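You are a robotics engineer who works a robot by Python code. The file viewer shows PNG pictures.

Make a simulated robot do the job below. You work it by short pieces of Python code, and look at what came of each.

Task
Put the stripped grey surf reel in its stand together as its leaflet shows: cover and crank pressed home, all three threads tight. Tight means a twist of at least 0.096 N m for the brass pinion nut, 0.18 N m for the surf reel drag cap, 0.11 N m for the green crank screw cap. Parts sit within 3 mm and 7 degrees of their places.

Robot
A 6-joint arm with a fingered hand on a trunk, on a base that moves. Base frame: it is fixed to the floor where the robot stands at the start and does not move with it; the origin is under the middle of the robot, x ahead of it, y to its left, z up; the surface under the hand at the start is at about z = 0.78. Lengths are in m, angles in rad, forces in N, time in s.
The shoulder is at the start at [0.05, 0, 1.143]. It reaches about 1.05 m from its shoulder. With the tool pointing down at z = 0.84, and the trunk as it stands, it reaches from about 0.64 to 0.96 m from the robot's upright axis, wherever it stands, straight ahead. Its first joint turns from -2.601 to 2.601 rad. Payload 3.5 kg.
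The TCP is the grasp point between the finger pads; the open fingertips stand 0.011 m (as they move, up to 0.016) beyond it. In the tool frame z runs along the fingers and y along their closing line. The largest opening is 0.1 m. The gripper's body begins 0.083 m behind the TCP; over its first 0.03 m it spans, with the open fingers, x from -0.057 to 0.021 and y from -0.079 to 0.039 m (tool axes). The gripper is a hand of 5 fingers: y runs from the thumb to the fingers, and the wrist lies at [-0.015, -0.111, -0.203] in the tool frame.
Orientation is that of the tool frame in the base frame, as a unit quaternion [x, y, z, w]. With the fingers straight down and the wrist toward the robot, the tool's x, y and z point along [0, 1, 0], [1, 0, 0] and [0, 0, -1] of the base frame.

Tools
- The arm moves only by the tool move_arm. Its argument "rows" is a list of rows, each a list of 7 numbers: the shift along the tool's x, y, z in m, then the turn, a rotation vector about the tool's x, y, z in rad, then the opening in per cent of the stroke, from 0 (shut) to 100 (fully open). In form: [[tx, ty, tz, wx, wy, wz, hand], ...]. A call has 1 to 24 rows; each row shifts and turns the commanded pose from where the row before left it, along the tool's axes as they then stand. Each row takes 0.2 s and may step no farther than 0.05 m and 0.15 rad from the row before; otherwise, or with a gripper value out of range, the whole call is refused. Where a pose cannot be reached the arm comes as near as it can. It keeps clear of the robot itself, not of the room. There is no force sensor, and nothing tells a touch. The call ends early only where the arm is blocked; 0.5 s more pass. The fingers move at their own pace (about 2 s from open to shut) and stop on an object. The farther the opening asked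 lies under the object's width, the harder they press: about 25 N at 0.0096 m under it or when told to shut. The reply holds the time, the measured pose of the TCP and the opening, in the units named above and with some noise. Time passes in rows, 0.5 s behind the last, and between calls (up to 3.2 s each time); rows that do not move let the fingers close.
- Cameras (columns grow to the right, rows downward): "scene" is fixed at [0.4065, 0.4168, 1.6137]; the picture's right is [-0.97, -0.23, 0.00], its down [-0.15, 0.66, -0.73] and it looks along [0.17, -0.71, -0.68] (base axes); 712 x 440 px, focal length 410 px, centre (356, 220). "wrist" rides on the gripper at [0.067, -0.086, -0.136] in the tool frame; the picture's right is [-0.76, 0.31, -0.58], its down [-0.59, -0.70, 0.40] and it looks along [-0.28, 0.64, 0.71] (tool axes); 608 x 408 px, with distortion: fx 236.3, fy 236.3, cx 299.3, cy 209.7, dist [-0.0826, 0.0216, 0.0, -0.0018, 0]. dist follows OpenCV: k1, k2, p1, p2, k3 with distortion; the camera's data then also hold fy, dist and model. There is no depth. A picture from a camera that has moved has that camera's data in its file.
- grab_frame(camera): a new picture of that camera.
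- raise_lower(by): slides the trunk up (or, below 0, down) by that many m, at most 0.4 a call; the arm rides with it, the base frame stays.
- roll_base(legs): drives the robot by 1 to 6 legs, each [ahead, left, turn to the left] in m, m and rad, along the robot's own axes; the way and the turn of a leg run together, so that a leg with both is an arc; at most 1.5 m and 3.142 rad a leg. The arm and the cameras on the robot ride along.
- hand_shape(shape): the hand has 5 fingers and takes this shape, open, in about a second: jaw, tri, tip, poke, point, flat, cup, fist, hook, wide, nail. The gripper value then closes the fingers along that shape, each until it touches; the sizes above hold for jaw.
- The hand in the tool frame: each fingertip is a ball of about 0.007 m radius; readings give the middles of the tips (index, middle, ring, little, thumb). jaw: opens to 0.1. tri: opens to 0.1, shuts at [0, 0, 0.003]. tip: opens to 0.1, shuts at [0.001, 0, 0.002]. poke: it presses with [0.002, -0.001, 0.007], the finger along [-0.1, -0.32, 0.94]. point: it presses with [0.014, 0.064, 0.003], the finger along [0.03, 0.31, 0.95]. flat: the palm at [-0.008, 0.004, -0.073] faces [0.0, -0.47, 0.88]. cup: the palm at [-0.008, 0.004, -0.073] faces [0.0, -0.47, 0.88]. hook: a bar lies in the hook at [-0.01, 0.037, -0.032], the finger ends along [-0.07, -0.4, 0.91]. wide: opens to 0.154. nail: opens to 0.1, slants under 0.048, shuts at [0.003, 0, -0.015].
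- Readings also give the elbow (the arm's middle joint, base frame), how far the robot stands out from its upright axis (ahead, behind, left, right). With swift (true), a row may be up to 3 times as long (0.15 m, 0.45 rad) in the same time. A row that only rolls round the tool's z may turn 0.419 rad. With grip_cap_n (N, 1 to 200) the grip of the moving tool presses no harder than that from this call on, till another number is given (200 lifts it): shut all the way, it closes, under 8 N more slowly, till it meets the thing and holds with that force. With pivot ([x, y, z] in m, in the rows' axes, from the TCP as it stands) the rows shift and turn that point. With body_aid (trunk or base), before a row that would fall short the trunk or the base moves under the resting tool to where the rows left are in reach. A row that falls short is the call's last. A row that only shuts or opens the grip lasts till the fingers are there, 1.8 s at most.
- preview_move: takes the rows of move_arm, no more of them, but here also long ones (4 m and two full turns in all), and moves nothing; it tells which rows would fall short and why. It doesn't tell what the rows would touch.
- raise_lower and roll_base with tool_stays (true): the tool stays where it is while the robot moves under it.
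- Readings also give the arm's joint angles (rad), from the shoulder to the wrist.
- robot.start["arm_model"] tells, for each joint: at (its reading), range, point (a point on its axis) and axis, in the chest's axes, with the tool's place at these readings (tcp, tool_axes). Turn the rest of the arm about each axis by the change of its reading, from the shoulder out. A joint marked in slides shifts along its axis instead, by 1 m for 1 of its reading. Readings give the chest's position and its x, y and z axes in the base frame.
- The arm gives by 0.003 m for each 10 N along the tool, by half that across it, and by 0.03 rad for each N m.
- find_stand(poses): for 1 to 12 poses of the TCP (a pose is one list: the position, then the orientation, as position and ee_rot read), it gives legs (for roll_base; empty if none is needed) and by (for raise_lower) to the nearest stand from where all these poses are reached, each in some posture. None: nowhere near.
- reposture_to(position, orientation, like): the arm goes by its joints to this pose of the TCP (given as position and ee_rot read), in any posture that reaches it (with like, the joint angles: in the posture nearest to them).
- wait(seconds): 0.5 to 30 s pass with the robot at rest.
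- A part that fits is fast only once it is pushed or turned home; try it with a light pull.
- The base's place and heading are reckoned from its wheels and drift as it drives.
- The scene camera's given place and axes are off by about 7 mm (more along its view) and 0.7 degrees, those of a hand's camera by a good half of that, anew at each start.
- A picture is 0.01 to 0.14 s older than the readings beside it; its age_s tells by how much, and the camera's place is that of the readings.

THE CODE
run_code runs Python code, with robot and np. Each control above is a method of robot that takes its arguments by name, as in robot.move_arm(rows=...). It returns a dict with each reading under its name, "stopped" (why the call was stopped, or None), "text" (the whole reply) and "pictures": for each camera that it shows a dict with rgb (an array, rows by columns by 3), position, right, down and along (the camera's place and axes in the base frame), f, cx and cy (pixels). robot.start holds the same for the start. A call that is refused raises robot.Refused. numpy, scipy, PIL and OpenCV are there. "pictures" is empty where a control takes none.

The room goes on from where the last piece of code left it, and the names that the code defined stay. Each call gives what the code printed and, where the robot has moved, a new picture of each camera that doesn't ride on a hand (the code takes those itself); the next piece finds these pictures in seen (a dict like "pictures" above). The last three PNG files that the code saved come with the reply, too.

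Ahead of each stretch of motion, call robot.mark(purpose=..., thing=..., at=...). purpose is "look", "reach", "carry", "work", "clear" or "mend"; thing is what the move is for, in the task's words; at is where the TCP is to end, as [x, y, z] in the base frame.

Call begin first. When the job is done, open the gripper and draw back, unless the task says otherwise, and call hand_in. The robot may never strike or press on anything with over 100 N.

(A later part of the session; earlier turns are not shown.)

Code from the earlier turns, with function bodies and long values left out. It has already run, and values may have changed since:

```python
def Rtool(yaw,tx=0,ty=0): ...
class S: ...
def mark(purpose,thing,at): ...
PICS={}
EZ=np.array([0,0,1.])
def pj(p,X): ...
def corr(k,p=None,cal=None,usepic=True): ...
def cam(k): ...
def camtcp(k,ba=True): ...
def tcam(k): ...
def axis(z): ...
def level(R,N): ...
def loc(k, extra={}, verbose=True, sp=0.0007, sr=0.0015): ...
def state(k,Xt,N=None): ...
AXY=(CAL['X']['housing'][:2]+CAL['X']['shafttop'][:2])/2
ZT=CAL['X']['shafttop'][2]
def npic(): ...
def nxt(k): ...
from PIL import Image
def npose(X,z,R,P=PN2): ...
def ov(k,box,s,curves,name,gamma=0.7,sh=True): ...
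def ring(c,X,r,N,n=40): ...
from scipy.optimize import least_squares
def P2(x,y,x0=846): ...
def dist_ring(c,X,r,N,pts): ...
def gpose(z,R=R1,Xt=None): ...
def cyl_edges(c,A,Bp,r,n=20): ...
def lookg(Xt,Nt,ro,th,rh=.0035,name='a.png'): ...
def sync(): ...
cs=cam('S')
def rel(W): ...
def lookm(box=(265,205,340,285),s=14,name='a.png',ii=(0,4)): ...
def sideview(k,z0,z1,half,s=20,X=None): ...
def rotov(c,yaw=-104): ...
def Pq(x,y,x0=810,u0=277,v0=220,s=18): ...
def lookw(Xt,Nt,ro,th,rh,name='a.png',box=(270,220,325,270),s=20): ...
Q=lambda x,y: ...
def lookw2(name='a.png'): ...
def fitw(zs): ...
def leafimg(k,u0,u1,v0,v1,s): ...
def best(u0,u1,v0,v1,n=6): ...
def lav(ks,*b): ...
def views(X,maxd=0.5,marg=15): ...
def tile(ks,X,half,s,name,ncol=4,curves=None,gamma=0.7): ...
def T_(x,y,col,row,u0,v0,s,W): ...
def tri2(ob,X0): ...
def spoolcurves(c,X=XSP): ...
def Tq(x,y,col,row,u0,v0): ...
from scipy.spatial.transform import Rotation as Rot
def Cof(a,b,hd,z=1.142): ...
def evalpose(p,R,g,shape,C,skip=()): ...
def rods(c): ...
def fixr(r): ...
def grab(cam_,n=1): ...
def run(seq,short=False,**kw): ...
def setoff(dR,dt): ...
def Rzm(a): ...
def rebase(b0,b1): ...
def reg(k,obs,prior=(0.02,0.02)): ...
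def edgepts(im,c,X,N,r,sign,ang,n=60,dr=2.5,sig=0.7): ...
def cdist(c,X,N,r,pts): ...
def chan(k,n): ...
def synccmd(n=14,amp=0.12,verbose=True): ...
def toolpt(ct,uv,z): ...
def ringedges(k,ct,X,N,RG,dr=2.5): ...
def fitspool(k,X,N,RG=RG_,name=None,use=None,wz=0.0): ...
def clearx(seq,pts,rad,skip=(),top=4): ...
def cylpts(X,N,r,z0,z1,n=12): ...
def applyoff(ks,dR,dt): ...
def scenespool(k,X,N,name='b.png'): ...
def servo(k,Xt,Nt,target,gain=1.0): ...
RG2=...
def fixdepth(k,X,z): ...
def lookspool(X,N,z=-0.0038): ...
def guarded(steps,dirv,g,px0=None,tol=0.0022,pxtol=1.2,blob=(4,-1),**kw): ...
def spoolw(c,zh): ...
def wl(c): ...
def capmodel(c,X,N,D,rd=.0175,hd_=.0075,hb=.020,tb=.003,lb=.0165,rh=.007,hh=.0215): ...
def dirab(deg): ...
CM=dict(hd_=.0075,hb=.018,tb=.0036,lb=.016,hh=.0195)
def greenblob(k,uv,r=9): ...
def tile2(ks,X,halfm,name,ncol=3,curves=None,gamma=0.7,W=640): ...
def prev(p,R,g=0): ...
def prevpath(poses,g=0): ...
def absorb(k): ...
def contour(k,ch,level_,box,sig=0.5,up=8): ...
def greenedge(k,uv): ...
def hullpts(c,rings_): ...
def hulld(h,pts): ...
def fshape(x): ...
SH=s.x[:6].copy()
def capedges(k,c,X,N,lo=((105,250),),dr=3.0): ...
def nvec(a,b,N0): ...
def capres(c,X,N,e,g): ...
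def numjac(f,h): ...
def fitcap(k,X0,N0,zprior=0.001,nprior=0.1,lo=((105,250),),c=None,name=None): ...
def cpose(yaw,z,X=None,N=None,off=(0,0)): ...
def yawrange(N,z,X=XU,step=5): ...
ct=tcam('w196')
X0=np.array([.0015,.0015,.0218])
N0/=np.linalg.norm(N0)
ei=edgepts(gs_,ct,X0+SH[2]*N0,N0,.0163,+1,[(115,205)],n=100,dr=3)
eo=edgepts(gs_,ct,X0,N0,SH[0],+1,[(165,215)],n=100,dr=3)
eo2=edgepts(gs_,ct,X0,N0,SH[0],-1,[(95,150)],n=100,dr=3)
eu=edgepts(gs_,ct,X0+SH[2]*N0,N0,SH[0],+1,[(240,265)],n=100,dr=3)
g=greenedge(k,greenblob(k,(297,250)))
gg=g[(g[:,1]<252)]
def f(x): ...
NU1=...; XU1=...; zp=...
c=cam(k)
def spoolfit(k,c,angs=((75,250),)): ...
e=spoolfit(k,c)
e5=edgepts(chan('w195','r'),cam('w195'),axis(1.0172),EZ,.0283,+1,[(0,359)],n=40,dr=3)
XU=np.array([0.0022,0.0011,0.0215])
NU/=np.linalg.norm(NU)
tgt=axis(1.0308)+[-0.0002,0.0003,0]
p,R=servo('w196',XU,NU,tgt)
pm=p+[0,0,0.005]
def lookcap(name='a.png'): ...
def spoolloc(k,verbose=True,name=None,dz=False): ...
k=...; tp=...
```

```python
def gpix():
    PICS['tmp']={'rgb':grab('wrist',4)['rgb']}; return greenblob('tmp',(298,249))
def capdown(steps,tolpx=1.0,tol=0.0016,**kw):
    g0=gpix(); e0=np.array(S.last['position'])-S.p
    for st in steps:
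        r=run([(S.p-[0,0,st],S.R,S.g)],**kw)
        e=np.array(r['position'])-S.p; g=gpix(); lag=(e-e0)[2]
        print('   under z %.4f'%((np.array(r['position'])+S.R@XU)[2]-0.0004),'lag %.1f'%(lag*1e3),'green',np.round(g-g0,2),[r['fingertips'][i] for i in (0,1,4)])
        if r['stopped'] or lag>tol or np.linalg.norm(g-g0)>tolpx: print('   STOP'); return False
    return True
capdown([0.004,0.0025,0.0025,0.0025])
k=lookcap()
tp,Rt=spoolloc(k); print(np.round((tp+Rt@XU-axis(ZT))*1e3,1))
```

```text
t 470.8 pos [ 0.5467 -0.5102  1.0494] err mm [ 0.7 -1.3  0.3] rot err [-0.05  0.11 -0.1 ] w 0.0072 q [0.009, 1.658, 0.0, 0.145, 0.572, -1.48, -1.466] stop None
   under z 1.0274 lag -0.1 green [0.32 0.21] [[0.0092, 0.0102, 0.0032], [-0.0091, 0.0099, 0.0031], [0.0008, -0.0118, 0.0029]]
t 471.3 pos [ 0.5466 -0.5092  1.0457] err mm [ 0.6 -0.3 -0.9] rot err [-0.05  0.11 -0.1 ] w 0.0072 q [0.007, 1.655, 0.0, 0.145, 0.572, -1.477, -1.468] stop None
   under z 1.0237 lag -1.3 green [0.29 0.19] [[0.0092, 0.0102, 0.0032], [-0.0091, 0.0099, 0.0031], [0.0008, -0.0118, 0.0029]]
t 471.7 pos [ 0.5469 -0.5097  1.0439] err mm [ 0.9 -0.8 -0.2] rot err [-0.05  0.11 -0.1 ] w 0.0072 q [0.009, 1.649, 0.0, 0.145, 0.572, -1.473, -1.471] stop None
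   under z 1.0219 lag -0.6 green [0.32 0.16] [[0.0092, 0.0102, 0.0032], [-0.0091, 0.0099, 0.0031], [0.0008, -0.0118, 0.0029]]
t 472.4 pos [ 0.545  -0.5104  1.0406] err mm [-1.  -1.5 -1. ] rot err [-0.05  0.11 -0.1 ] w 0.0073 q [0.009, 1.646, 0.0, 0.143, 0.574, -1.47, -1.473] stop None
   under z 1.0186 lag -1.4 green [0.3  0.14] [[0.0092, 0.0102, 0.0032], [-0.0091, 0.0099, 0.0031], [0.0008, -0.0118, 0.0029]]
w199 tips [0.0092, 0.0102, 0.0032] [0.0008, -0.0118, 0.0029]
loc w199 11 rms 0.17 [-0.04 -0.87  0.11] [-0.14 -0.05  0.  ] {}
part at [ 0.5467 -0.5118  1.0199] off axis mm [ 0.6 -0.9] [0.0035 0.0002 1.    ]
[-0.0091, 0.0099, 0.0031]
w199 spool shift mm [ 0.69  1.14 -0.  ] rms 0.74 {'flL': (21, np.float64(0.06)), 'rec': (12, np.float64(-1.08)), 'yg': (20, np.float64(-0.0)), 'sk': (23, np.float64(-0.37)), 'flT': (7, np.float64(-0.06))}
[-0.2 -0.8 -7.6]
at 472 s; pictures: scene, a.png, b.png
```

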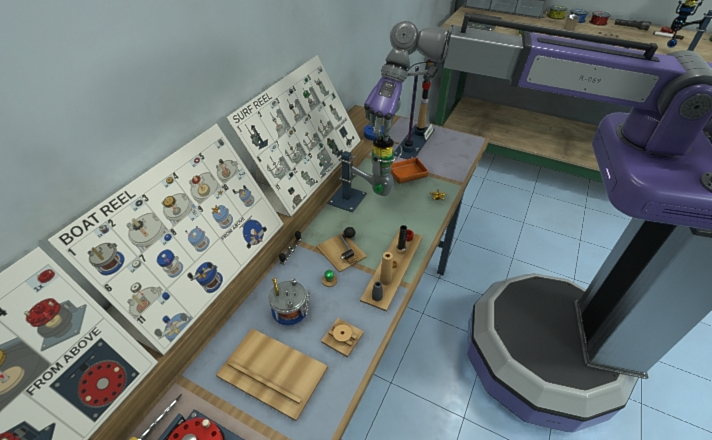

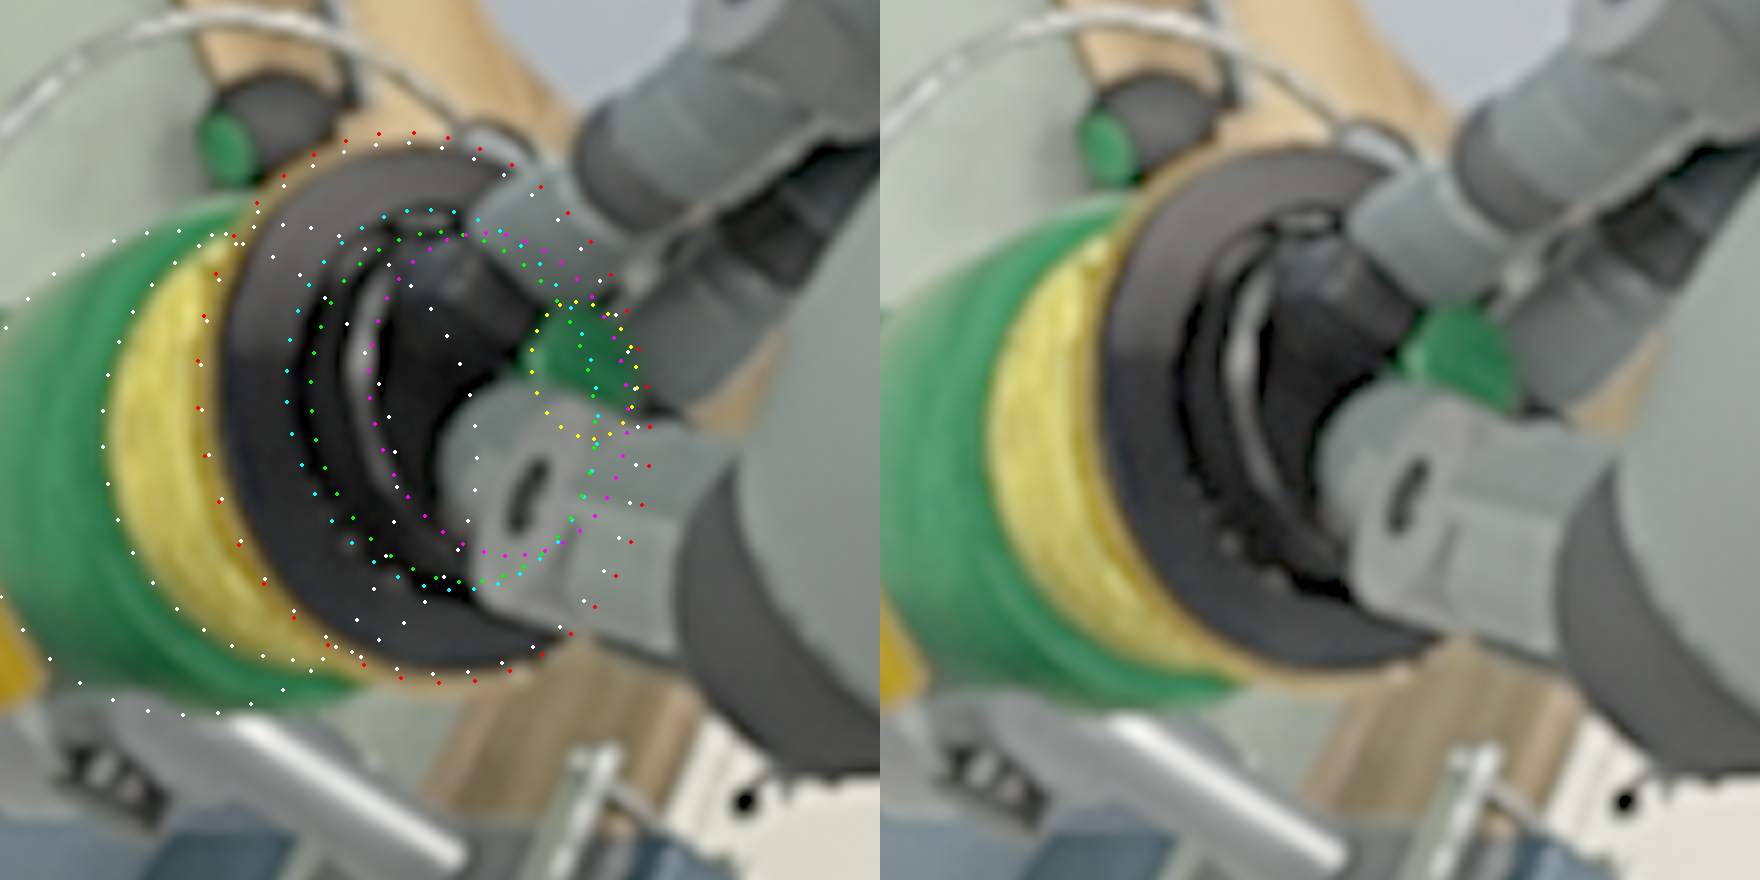

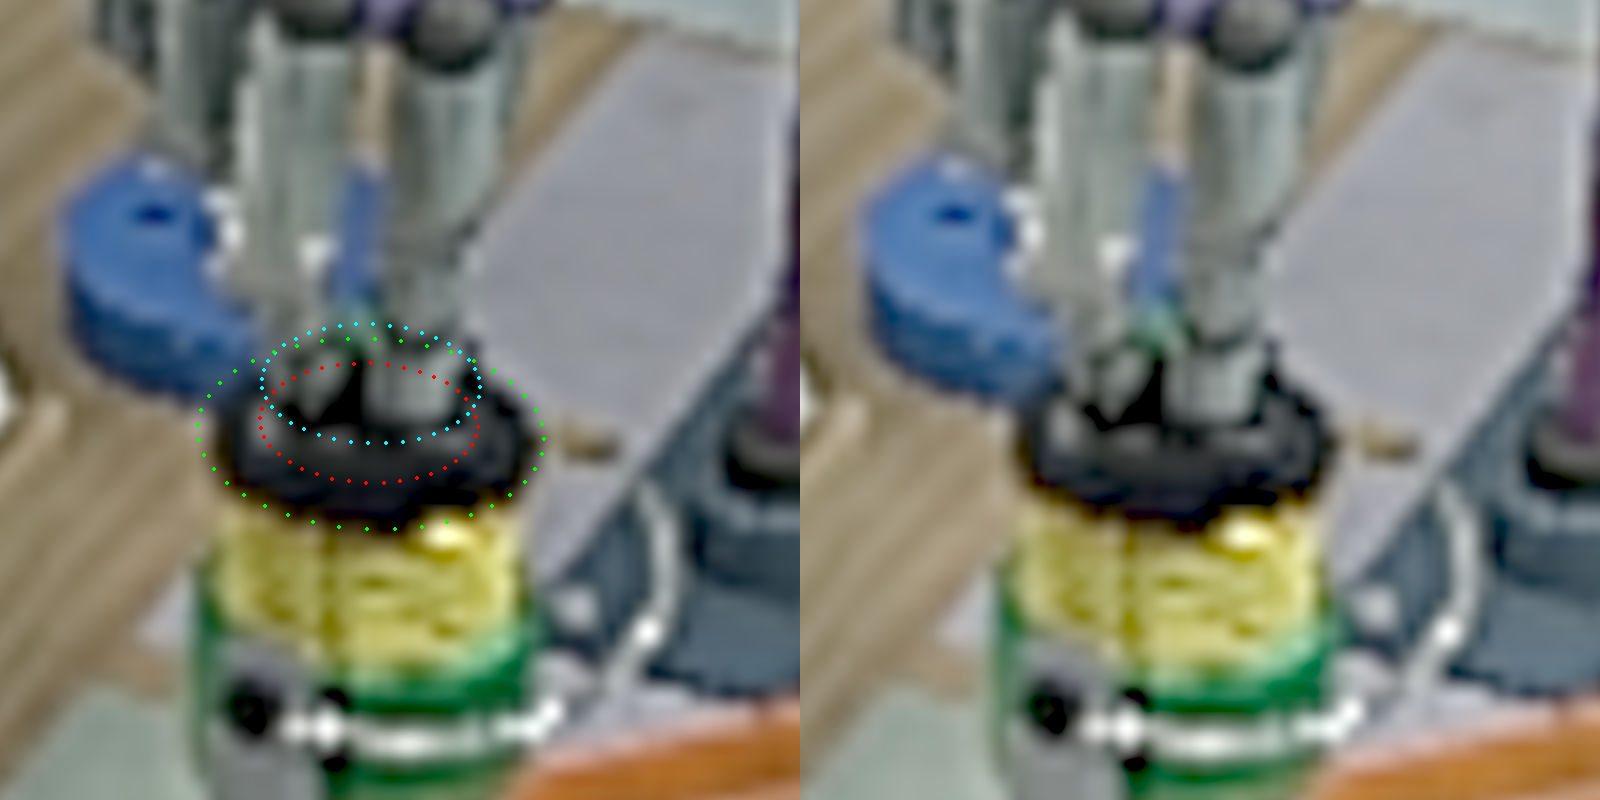

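```python
capdown([0.002,0.0015,0.0015],tolpx=0.7,tol=0.002)
k=lookcap()
tp,Rt=spoolloc(k); print(np.round((tp+Rt@XU-axis(ZT))*1e3,1))
```

```text
t 472.9 pos [ 0.5458 -0.5097  1.0401] err mm [-0.2 -0.8  0.5] rot err [-0.05  0.11 -0.1 ] w 0.007 q [0.009, 1.644, 0.0, 0.143, 0.574, -1.468, -1.475] stop None
   under z 1.0181 lag 1.5 green [-0.06 -0.3 ] [[0.0092, 0.0102, 0.0032], [-0.0091, 0.0099, 0.0031], [0.0015, -0.0108, 0.0017]]
t 473.3 pos [ 0.5458 -0.5097  1.0398] err mm [-0.2 -0.8  1.7] rot err [-0.05  0.11 -0.1 ] w 0.0072 q [0.009, 1.642, 0.0, 0.143, 0.574, -1.468, -1.475] stop None
   under z 1.0178 lag 2.7 green [ 0.35 -0.37] [[0.0092, 0.0102, 0.0032], [-0.0091, 0.0099, 0.0031], [0.0015, -0.0108, 0.0017]]
   STOP
w200 tips [0.0092, 0.0102, 0.0032] [0.0015, -0.0108, 0.0017]
loc w200 11 rms 0.19 [-0.25 -0.57  0.11] [-0.04 -0.06  0.01] {}
part at [ 0.5459 -0.5116  1.0182] off axis mm [-0.2 -0.7] [ 0.0028 -0.      1.    ]
[-0.0091, 0.0099, 0.0031]
w200 spool shift mm [-0.11  0.34 -0.  ] rms 0.78 {'flL': (22, np.float64(0.17)), 'rec': (14, np.float64(-0.92)), 'yg': (20, np.float64(-0.02)), 'sk': (24, np.float64(-0.34)), 'flT': (8, np.float64(0.06))}
[ 0.  -0.4 -9.5]
at 473 s; pictures: scene, a.png, b.png
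```

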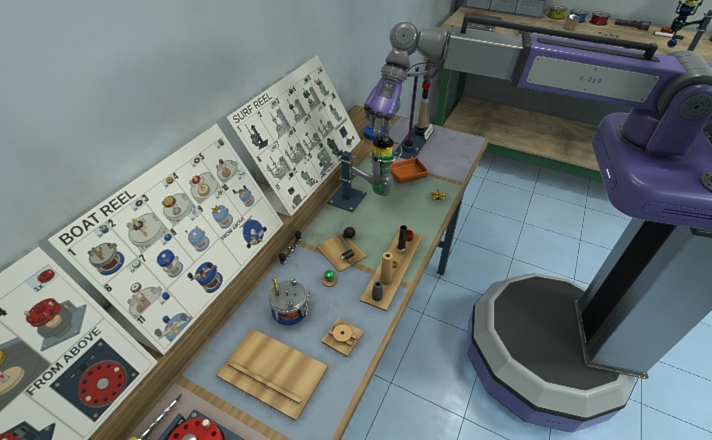

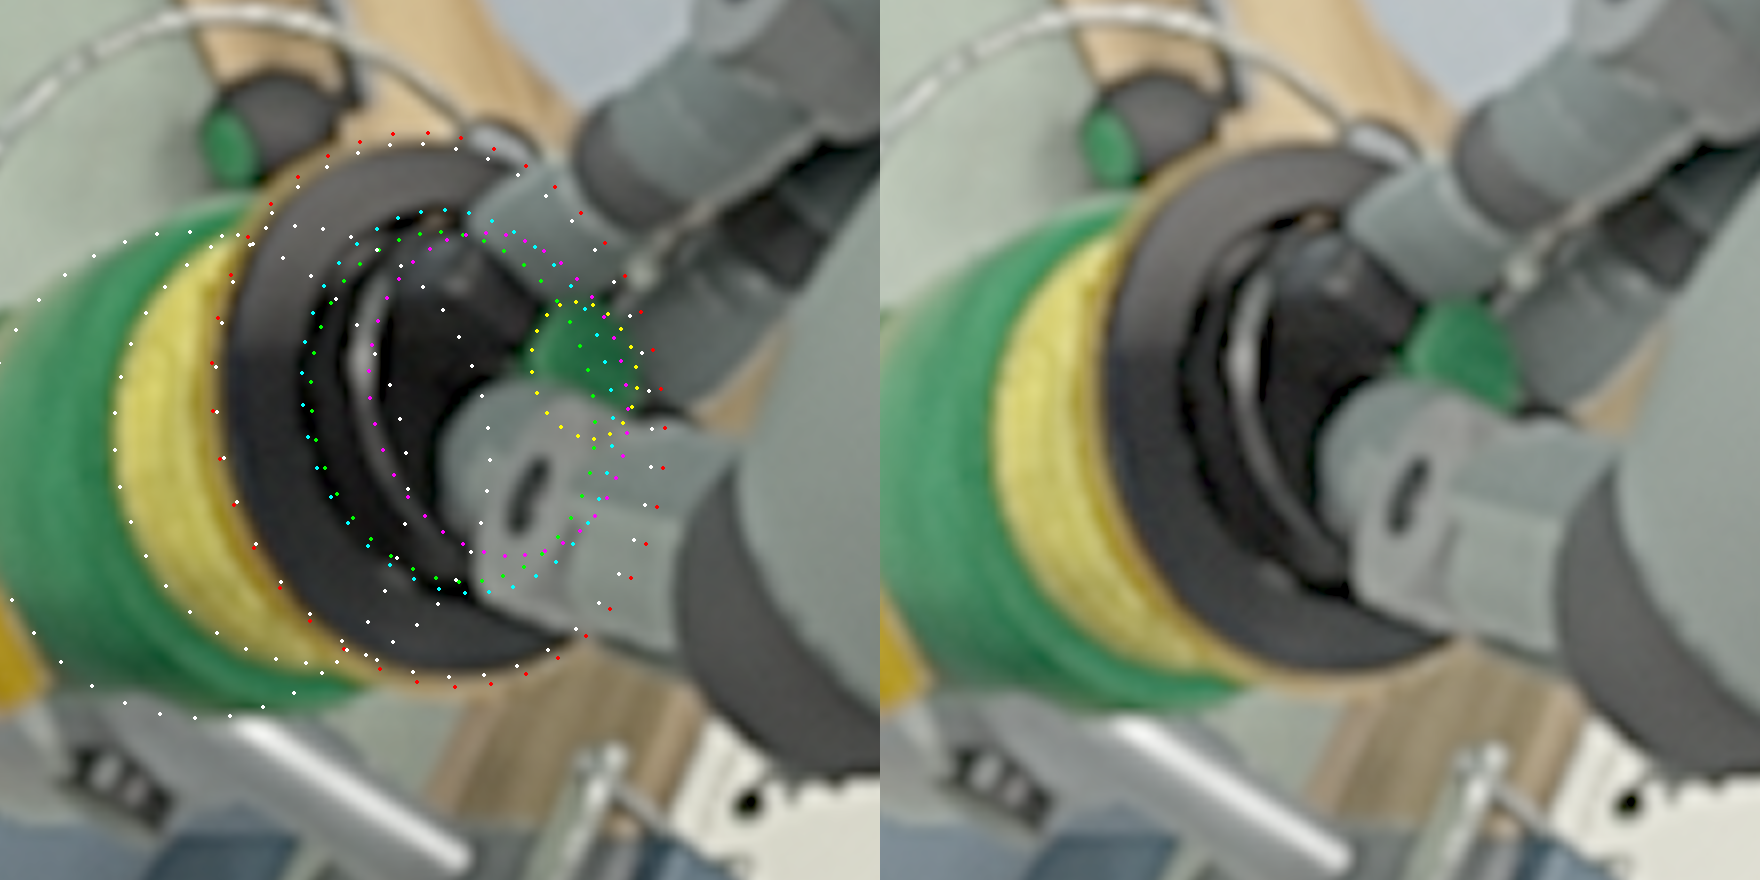

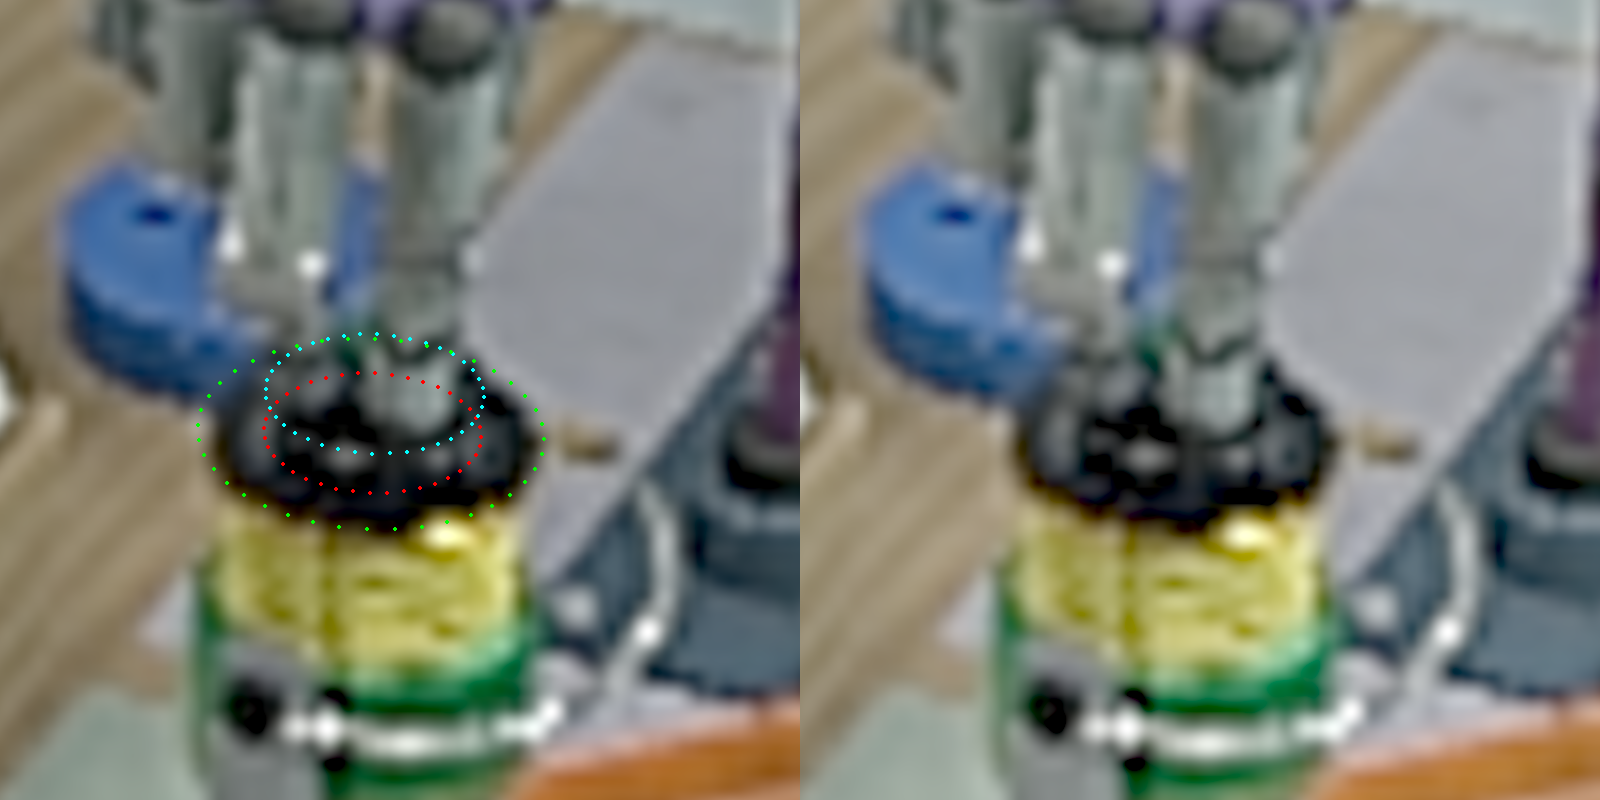

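```python
AXC=(np.array(S.last['position'])+S.R@XU)[:2]+[0,0.0004]; print(AXC,AXC-AXY)
def tyaw(R): 
    y=R[:,1]; return np.degrees(np.arctan2(y[1],y[0]))+14
def turnseq(deg,dz=0,g=None,Xt=None,step=8.4,recentre=True):
    Xt=XU if Xt is None else Xt; g=S.g if g is None else g
    n=int(np.ceil(abs(deg)/step)); c0=S.p+S.R@Xt; out=[]
    for t in np.arange(1,n+1)/n:
        R=Rzm(np.radians(deg*t))@S.R; c=c0.copy()
        if recentre: c[:2]=c0[:2]+(AXC-c0[:2])*min(1,3*t)
        c[2]+=dz*t; out.append((c-R@Xt,R,g))
    return out
mark('work','surf reel drag cap',S.p)
seq=turnseq(-85,dz=0.0)
run(seq,grip_cap_n=8)
print(tyaw(S.R),S.last['fingertips'])
k=lookcap()
tp,Rt=spoolloc(k); print(np.round((tp+Rt@XU-axis(ZT))*1e3,1))
```

```text
[ 0.5459 -0.5094] [-0.0002  0.0015]
t 475.8 pos [ 0.5451 -0.5089  1.0399] err mm [-0.9  0.4  1.8] rot err [ 0.16 -0.11  0.18] w 0.0063 q [-0.188, 1.651, 0.0, 0.075, -0.243, -1.1, 0.26] stop None
9.820238100299886 [[0.0077, 0.0084, 0.0027], [-0.0088, 0.0102, 0.0041], [-0.0232, -0.0195, -0.0558], [-0.032, -0.0171, -0.0635], [0.0004, -0.0105, 0.0031]]
w201 tips [0.0077, 0.0084, 0.0027] [0.0004, -0.0105, 0.0031]
loc w201 36 rms 0.06 [-1.12 -0.24  0.33] [-0.04 -0.02 -0.04] {}
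part at [ 0.5448 -0.5103  1.0177] off axis mm [-1.3  0.6] [-0.0026 -0.0077  1.    ]
[-0.0088, 0.0102, 0.0041]
w201 spool shift mm [ 0.4   0.43 -0.  ] rms 0.72 {'flL': (21, np.float64(0.4)), 'rec': (4, np.float64(-1.76)), 'yg': (20, np.float64(0.04)), 'sk': (26, np.float64(-0.49)), 'flT': (8, np.float64(0.25))}
[ -0.5   0.6 -10.3]
at 476 s; pictures: scene, a.png, b.png
```

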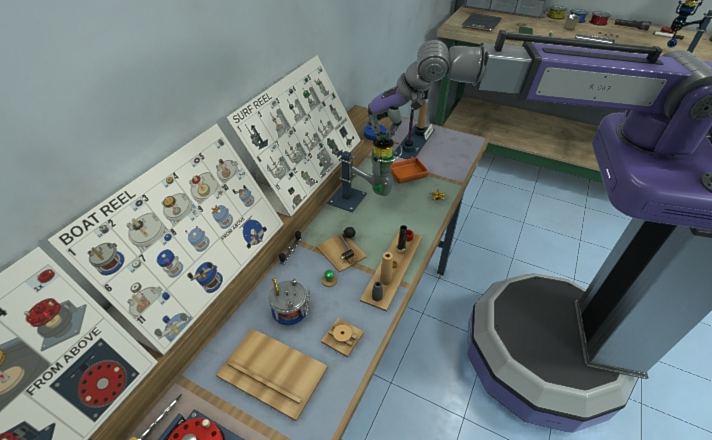

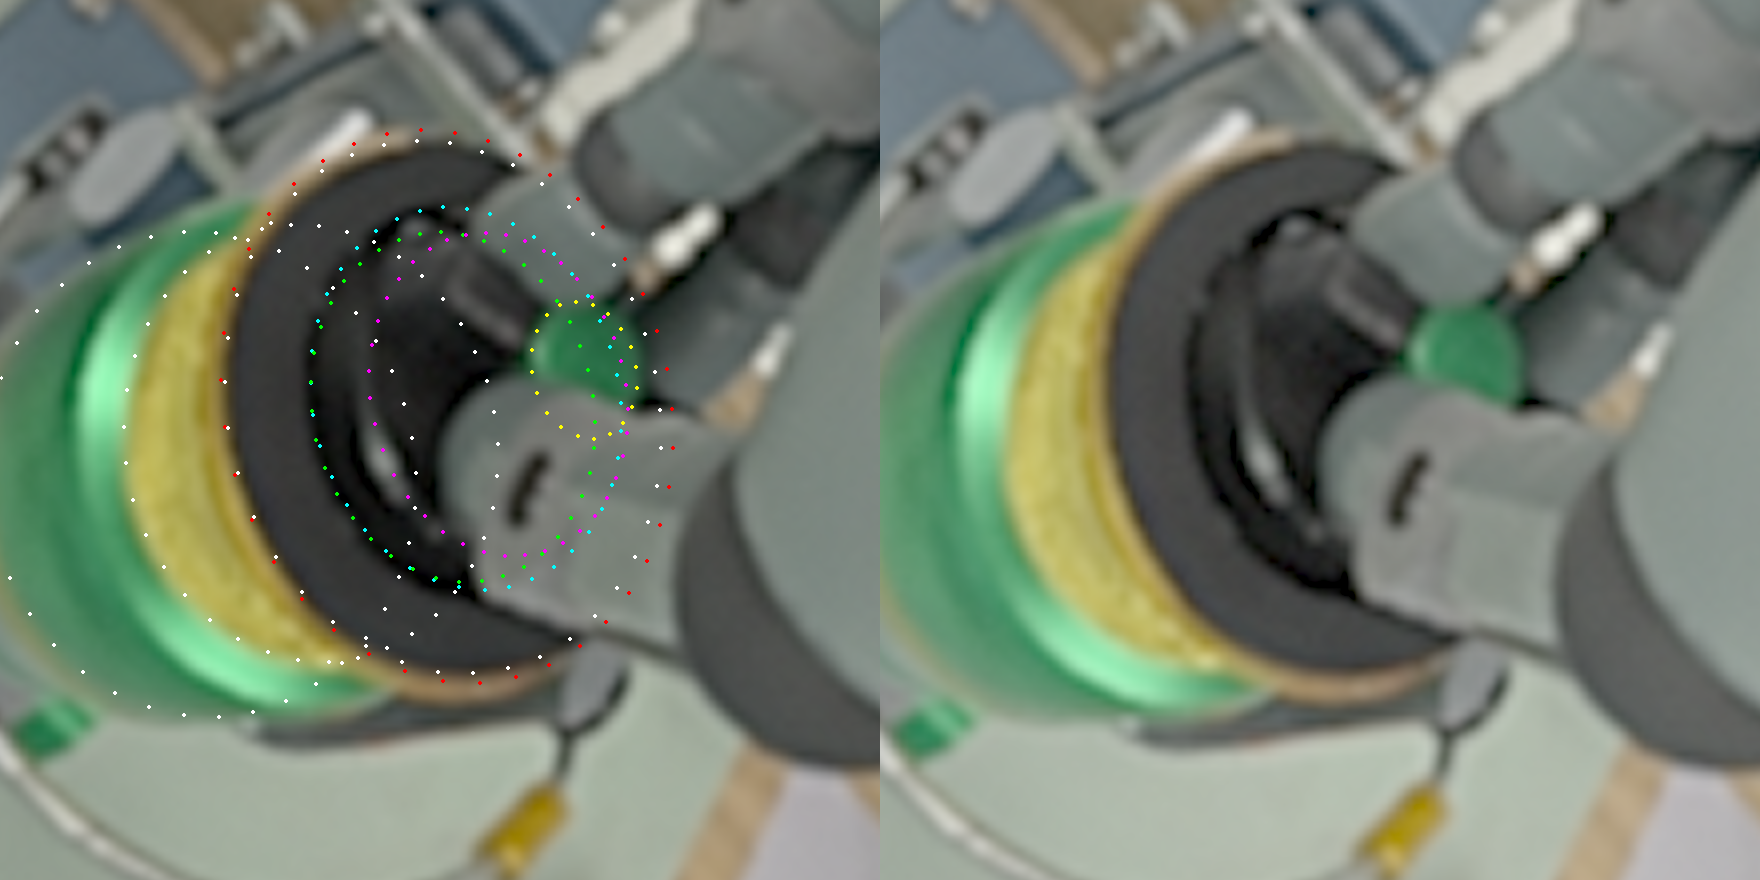

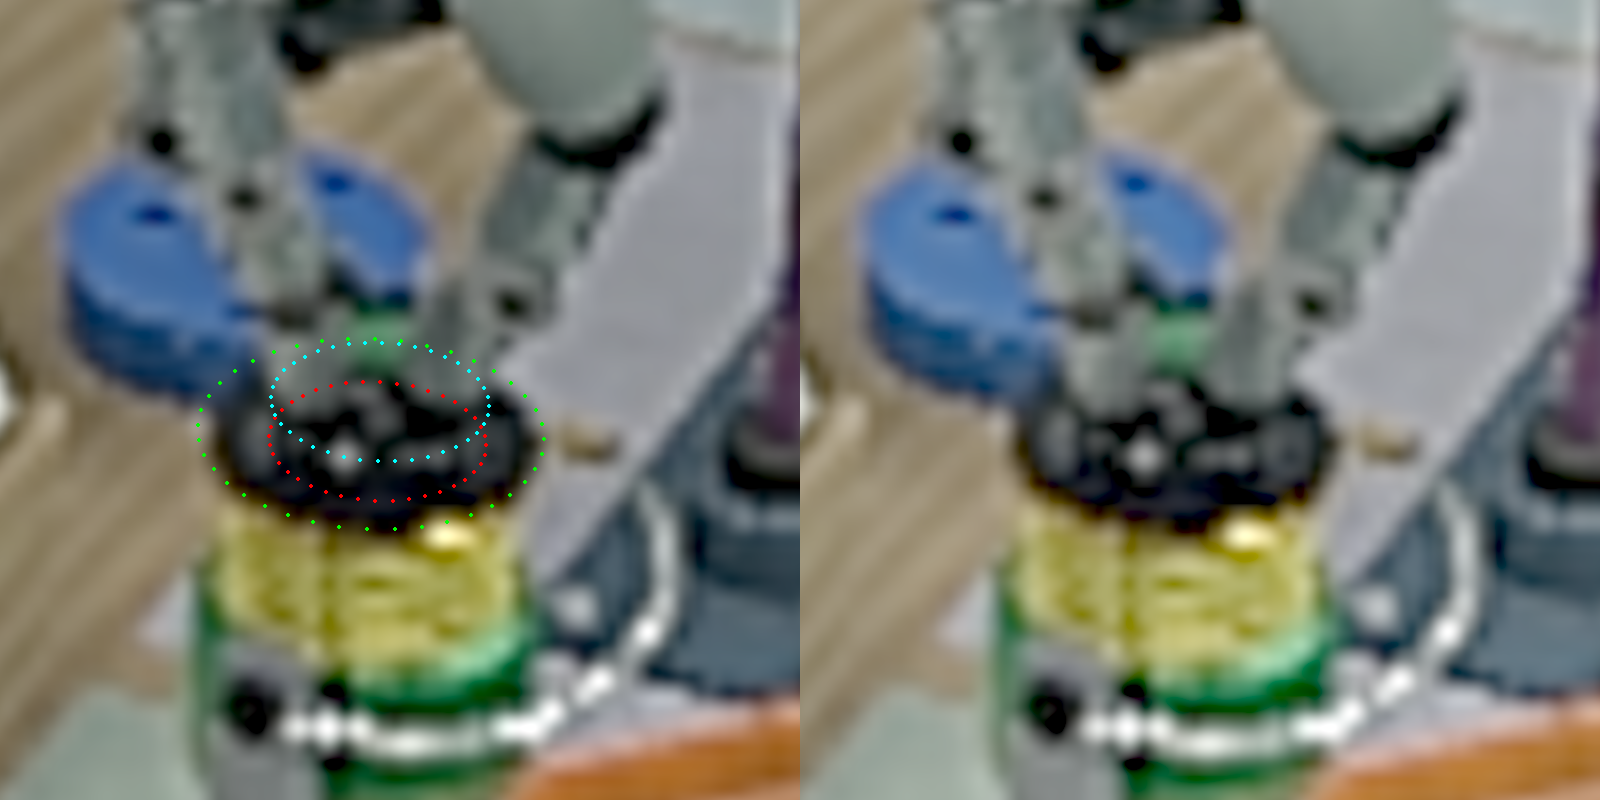

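```python
seq=turnseq(-93,dz=-0.0003)
ok=prevpath([(s[0],s[1]) for s in seq]); print(ok)
if ok[0]:
    run(seq)
    print(tyaw(S.R),S.last['fingertips'])
    k=lookcap()
    tp,Rt=spoolloc(k); print(np.round((tp+Rt@XU-axis(ZT))*1e3,1))
```

```text
(True, 'every row is in reach')
t 478.6 pos [ 0.5461 -0.5093  1.0388] err mm [0.1 0.2 1. ] rot err [-0.08  0.07 -0.24] w 0.0064 q [-0.281, 1.635, 0.0, 0.209, -0.541, -1.925, 1.815] stop None
-83.17976189970011 [[0.0079, 0.0086, 0.002], [-0.009, 0.009, 0.0024], [-0.0232, -0.0195, -0.0558], [-0.032, -0.0171, -0.0635], [0.0004, -0.013, 0.003]]
w202 tips [0.0079, 0.0086, 0.002] [0.0004, -0.013, 0.003]
loc w202 25 rms 0.07 [-0.01 -1.27  0.5 ] [0.05 0.02 0.08] {}
part at [ 0.5466 -0.5108  1.0176] off axis mm [0.4 0.1] [-0.0031  0.0042  1.    ]
[-0.009, 0.009, 0.0024]
w202 spool shift mm [-0.15  0.94  0.  ] rms 0.92 {'flL': (21, np.float64(0.41)), 'rec': (11, np.float64(1.57)), 'yg': (19, np.float64(0.14)), 'sk': (23, np.float64(-0.39)), 'flT': (4, np.float64(-0.4))}
[  0.5   0.4 -10.4]
at 479 s; pictures: scene, a.png, b.png
```

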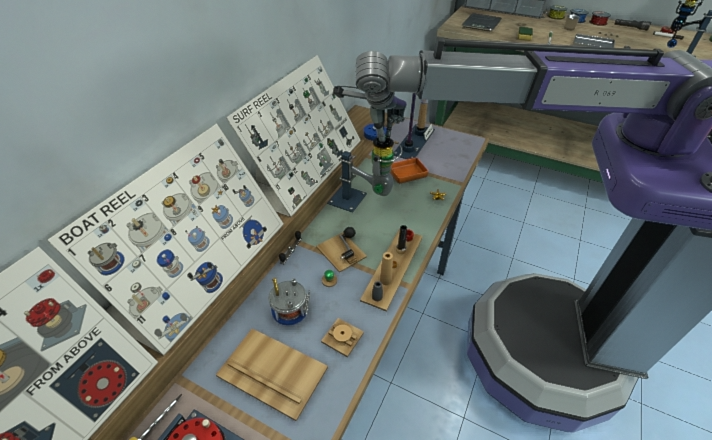

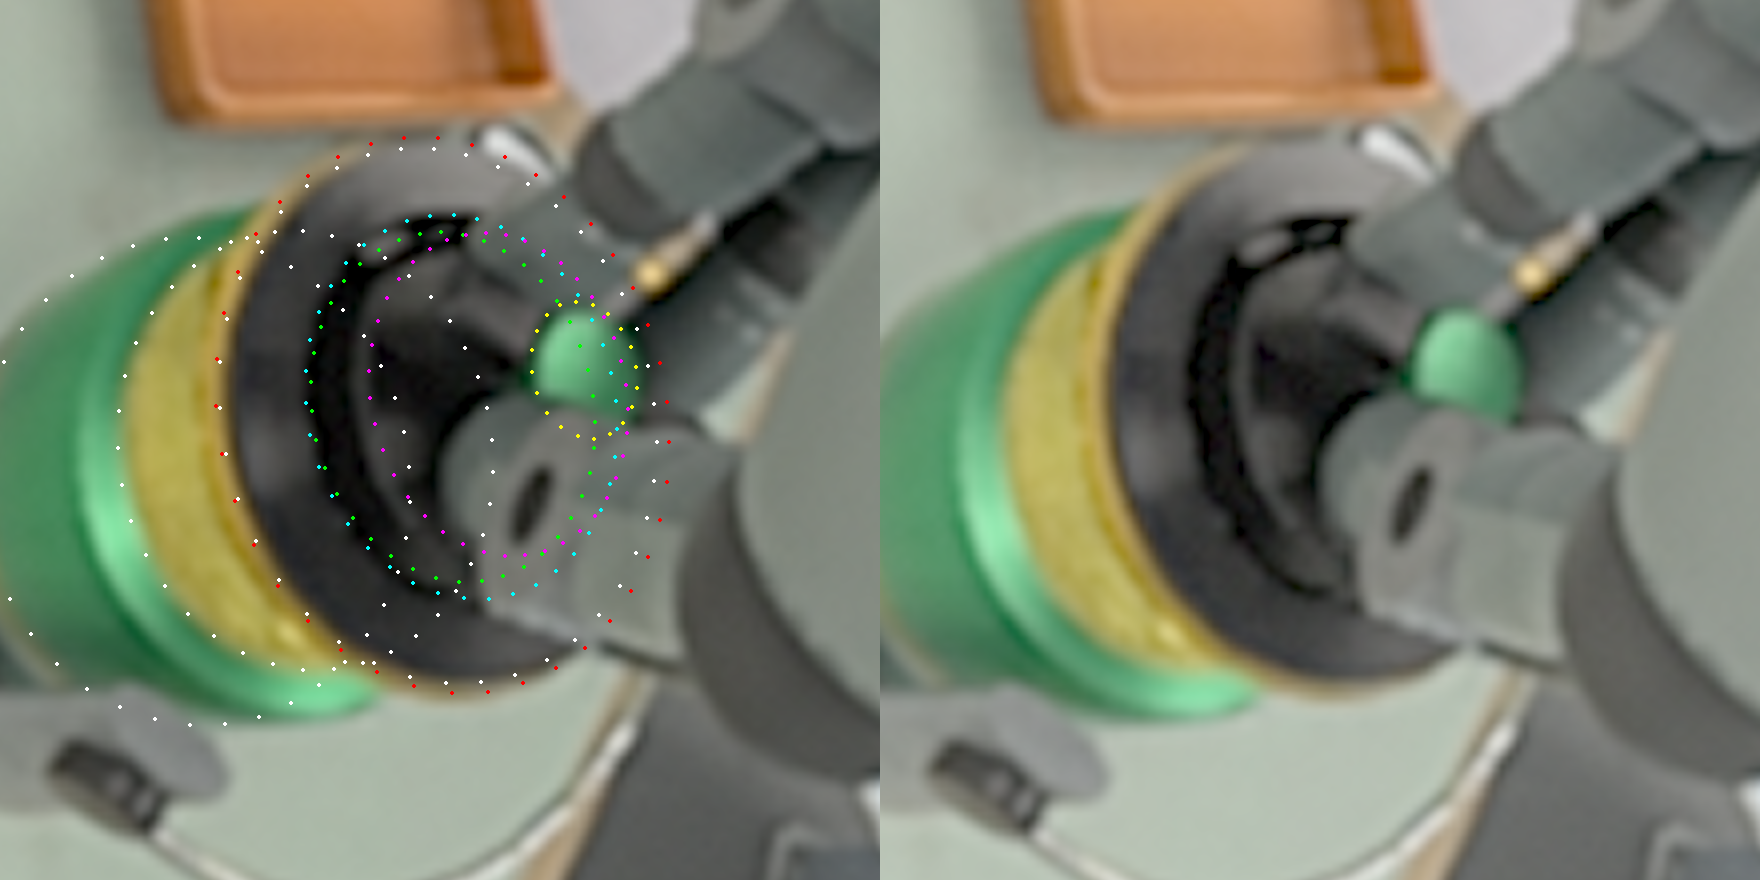

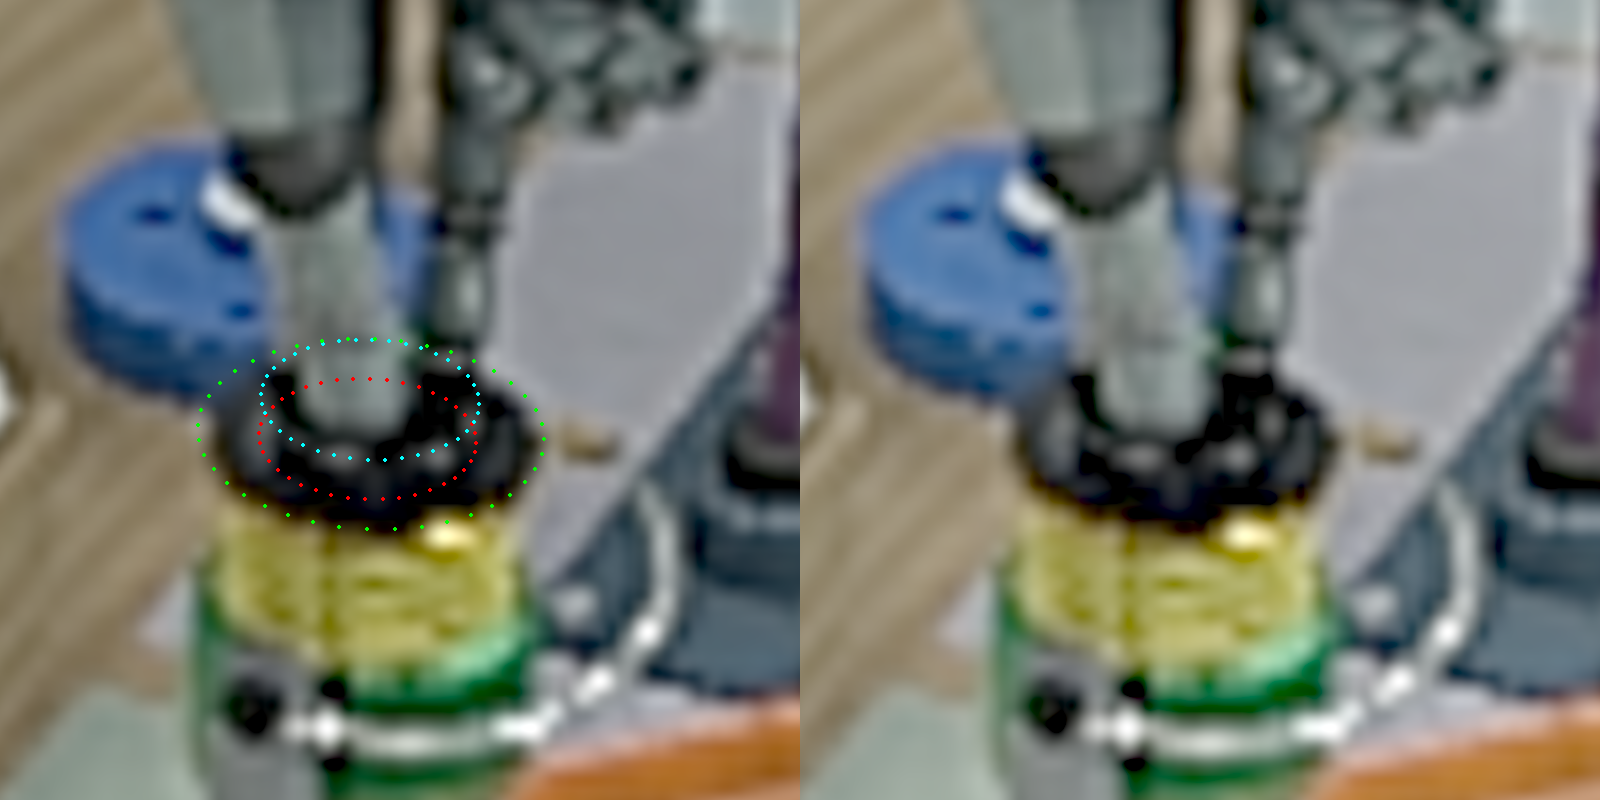

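```python
N2=np.array([-0.05,0,-1.]);N2/=np.linalg.norm(N2); X2=np.array([0.001,-0.0008,0.0205])
def dpose(yaw,zu):
    R=level(Rtool(-14+yaw),N2); return np.r_[AXC,zu]-R@X2,R
def backseq(y1,zu,g=42,gend=26):
    y0=tyaw(S.R); p1,R1=dpose(y1,zu); p0,R0=dpose(y0,zu)
    dp=S.p-p0; dr=Rot.from_matrix(R0.T@S.R).as_rotvec(); n=int(np.ceil(abs(y1-y0)/8.3)); out=[]
    for i,t in enumerate(np.arange(1,n+1)/n):
        p,R=dpose(y0+(y1-y0)*t,zu); w=max(0,1-2*t)
        out.append((p+dp*w,R@Rot.from_rotvec(dr*w).as_matrix(),g if i<n-2 else (g+gend)/2 if i<n-1 else gend))
    return out
seq=backseq(96,1.0170)
ok=prevpath([(s[0],s[1]) for s in seq]); print(len(seq),ok)
def barpic(name='a.png',zu=1.017):
    k=npic(); tp,Rt=spoolloc(k,verbose=False); ct=tcam(k)
    Xt=Rt.T@(axis(zu)-tp); Nt=Rt.T@EZ; Dt=np.array([1.,0,0]); Dt-=Nt*(Dt@Nt); Dt/=np.linalg.norm(Dt)
    ug=greenblob(k,pj(ct,(Xt+SH[3]*Nt)[None])[0])
    zs=np.linspace(1.010,1.024,57); d=[np.linalg.norm(pj(ct,(Rt.T@(axis(z+SH[3])-tp))[None])[0]-ug) for z in zs]
    print('cap in tool',np.round(Xt*1e3,1),'underside from the green top %.4f'%zs[np.argmin(d)],'miss px %.1f'%min(d))
    I1=ov(k,(245,205,335,295),10,capmodel(ct,Xt,Nt,Dt,**CM)[1:],None,gamma=.5); I2=ov(k,(245,205,335,295),10,[],None,gamma=.45)
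    I=Image.new('RGB',(1800,900)); I.paste(I1,(0,0)); I.paste(I2,(900,0)); I.save(name); return k
if ok[0]:
    run([(S.p+[0,0,0.001],S.R,42),(S.p+[0,0,0.001],S.R,42)])
    seq=backseq(96,1.0170); run(seq)
    k=barpic()
```

```text
22 (True, 'every row is in reach')
t 479.5 pos [ 0.5459 -0.5089  1.0396] err mm [-0.1  0.6  0.8] rot err [-0.17  0.18 -0.  ] w 0.0115 q [-0.281, 1.635, 0.0, 0.209, -0.539, -1.925, 1.812] stop None
t 484.6 pos [ 0.5458 -0.5077  1.0376] err mm [-0.2  0.9  0.1] rot err [-0.13  0.23 -0.06] w 0.031 q [0.026, 1.63, 0.0, 0.155, 0.635, -1.518, -1.484] stop None
w203 tips [0.0078, 0.0231, 0.0035] [0.0005, -0.0197, 0.0027]
cap in tool [ 0.5 -1.4 20.3] underside from the green top 1.0168 miss px 0.3
at 485 s; pictures: scene, a.png
```

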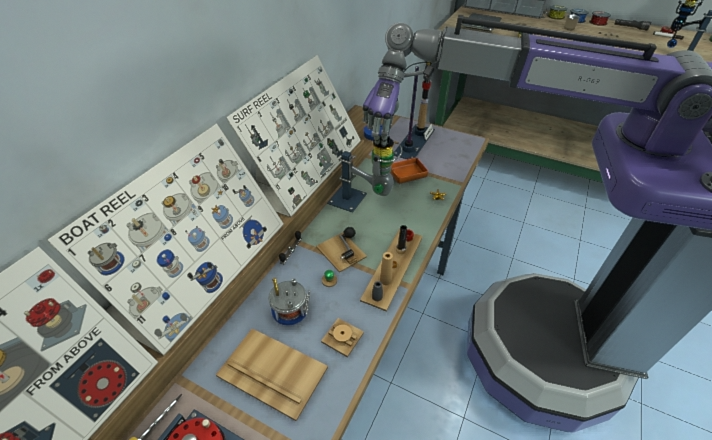

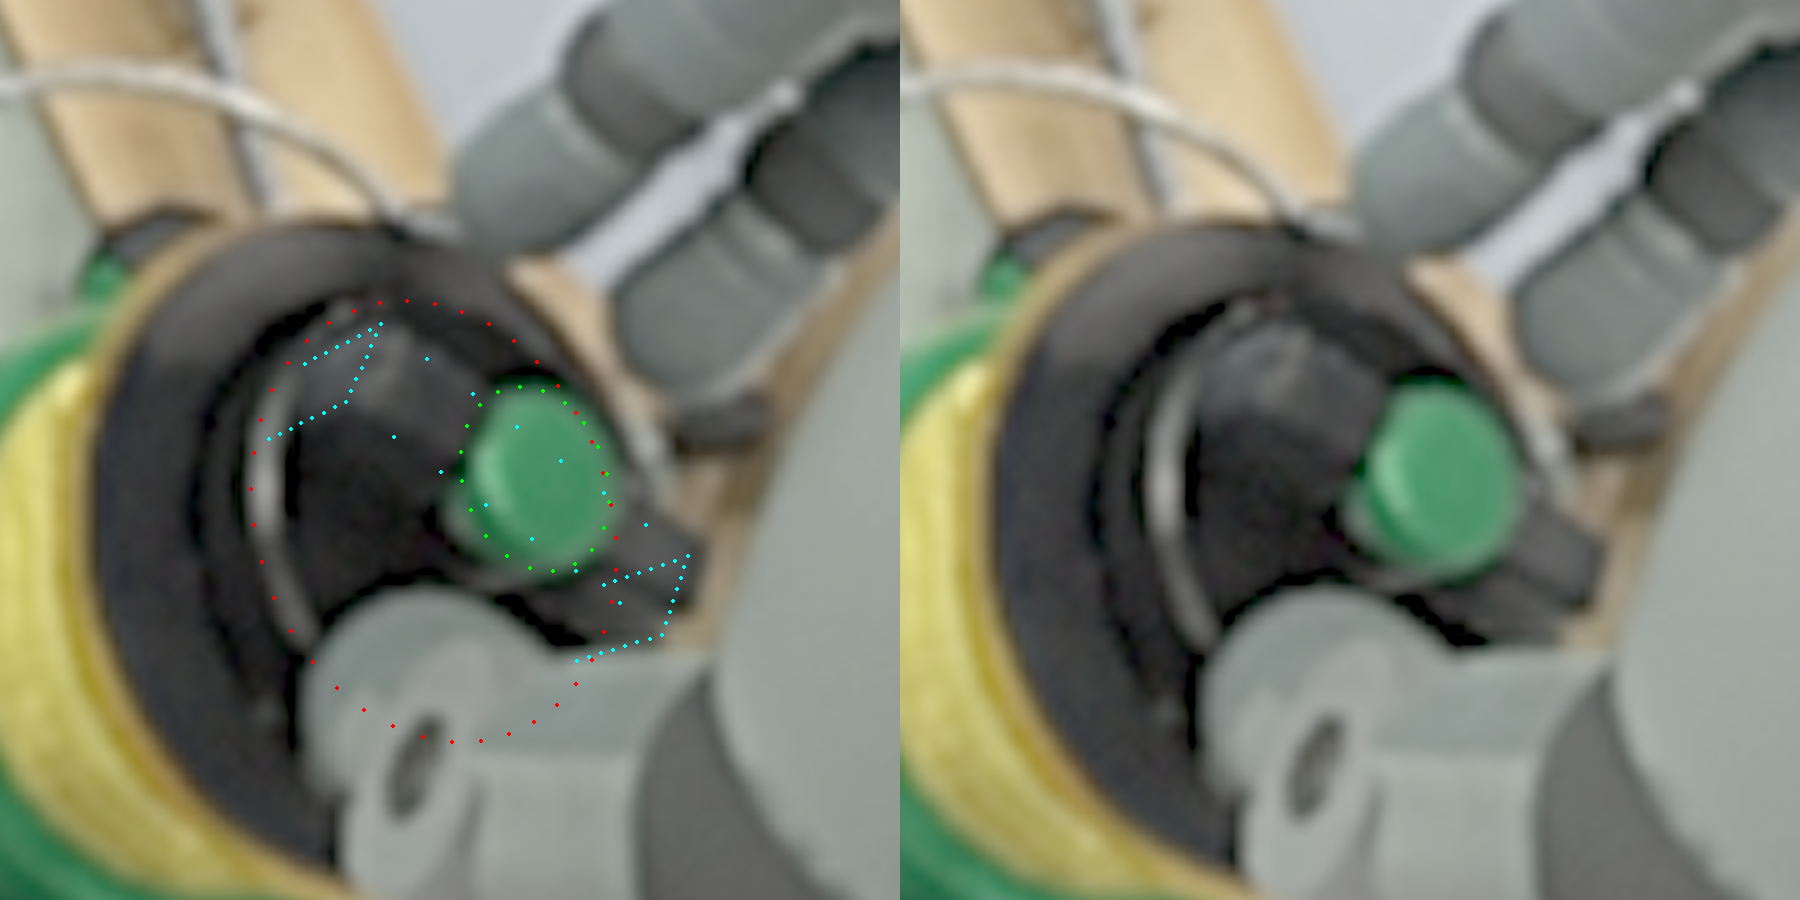

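```python
def capstroke(deg,dz,cap=10,close=True):
    if close: run([(S.p,S.R,0)]*2,grip_cap_n=cap); print('  closed',[S.last['fingertips'][i] for i in (0,1,4)])
    seq=turnseq(deg,dz=dz,Xt=X2,g=0); run(seq,grip_cap_n=cap)
    print('  yaw %.1f'%tyaw(S.R),[S.last['fingertips'][i] for i in (0,1,4)])
mark('work','surf reel drag cap',dpose(-83,1.016)[0])
capstroke(-179,-0.0014)
k=barpic(zu=1.016)
```

```text
t 486.1 pos [ 0.5459 -0.5078  1.0375] err mm [-0.1  0.8 -0. ] rot err [-0.23  0.35 -0.18] w 0.0202 q [0.026, 1.63, 0.0, 0.155, 0.635, -1.517, -1.48] stop None
  closed [[0.0093, 0.0098, 0.0029], [-0.0091, 0.0159, 0.0035], [0.0005, -0.0187, 0.002]]
t 491.0 pos [ 0.5468 -0.5103  1.0373] err mm [ 1.  -0.1  1.2] rot err [-0.44 -0.42 -0.47] w 0.0099 q [-0.304, 1.625, 0.0, 0.202, -0.606, -1.897, 1.861] stop None
  yaw -83.0 [[0.008, 0.006, 0.0019], [-0.0093, 0.0121, 0.0035], [0.0015, -0.0119, 0.0012]]
w204 tips [0.008, 0.006, 0.0019] [0.0015, -0.0119, 0.0012]
cap in tool [-0.9  0.6 21. ] underside from the green top 1.0163 miss px 0.4
at 491 s; pictures: scene, a.png
```

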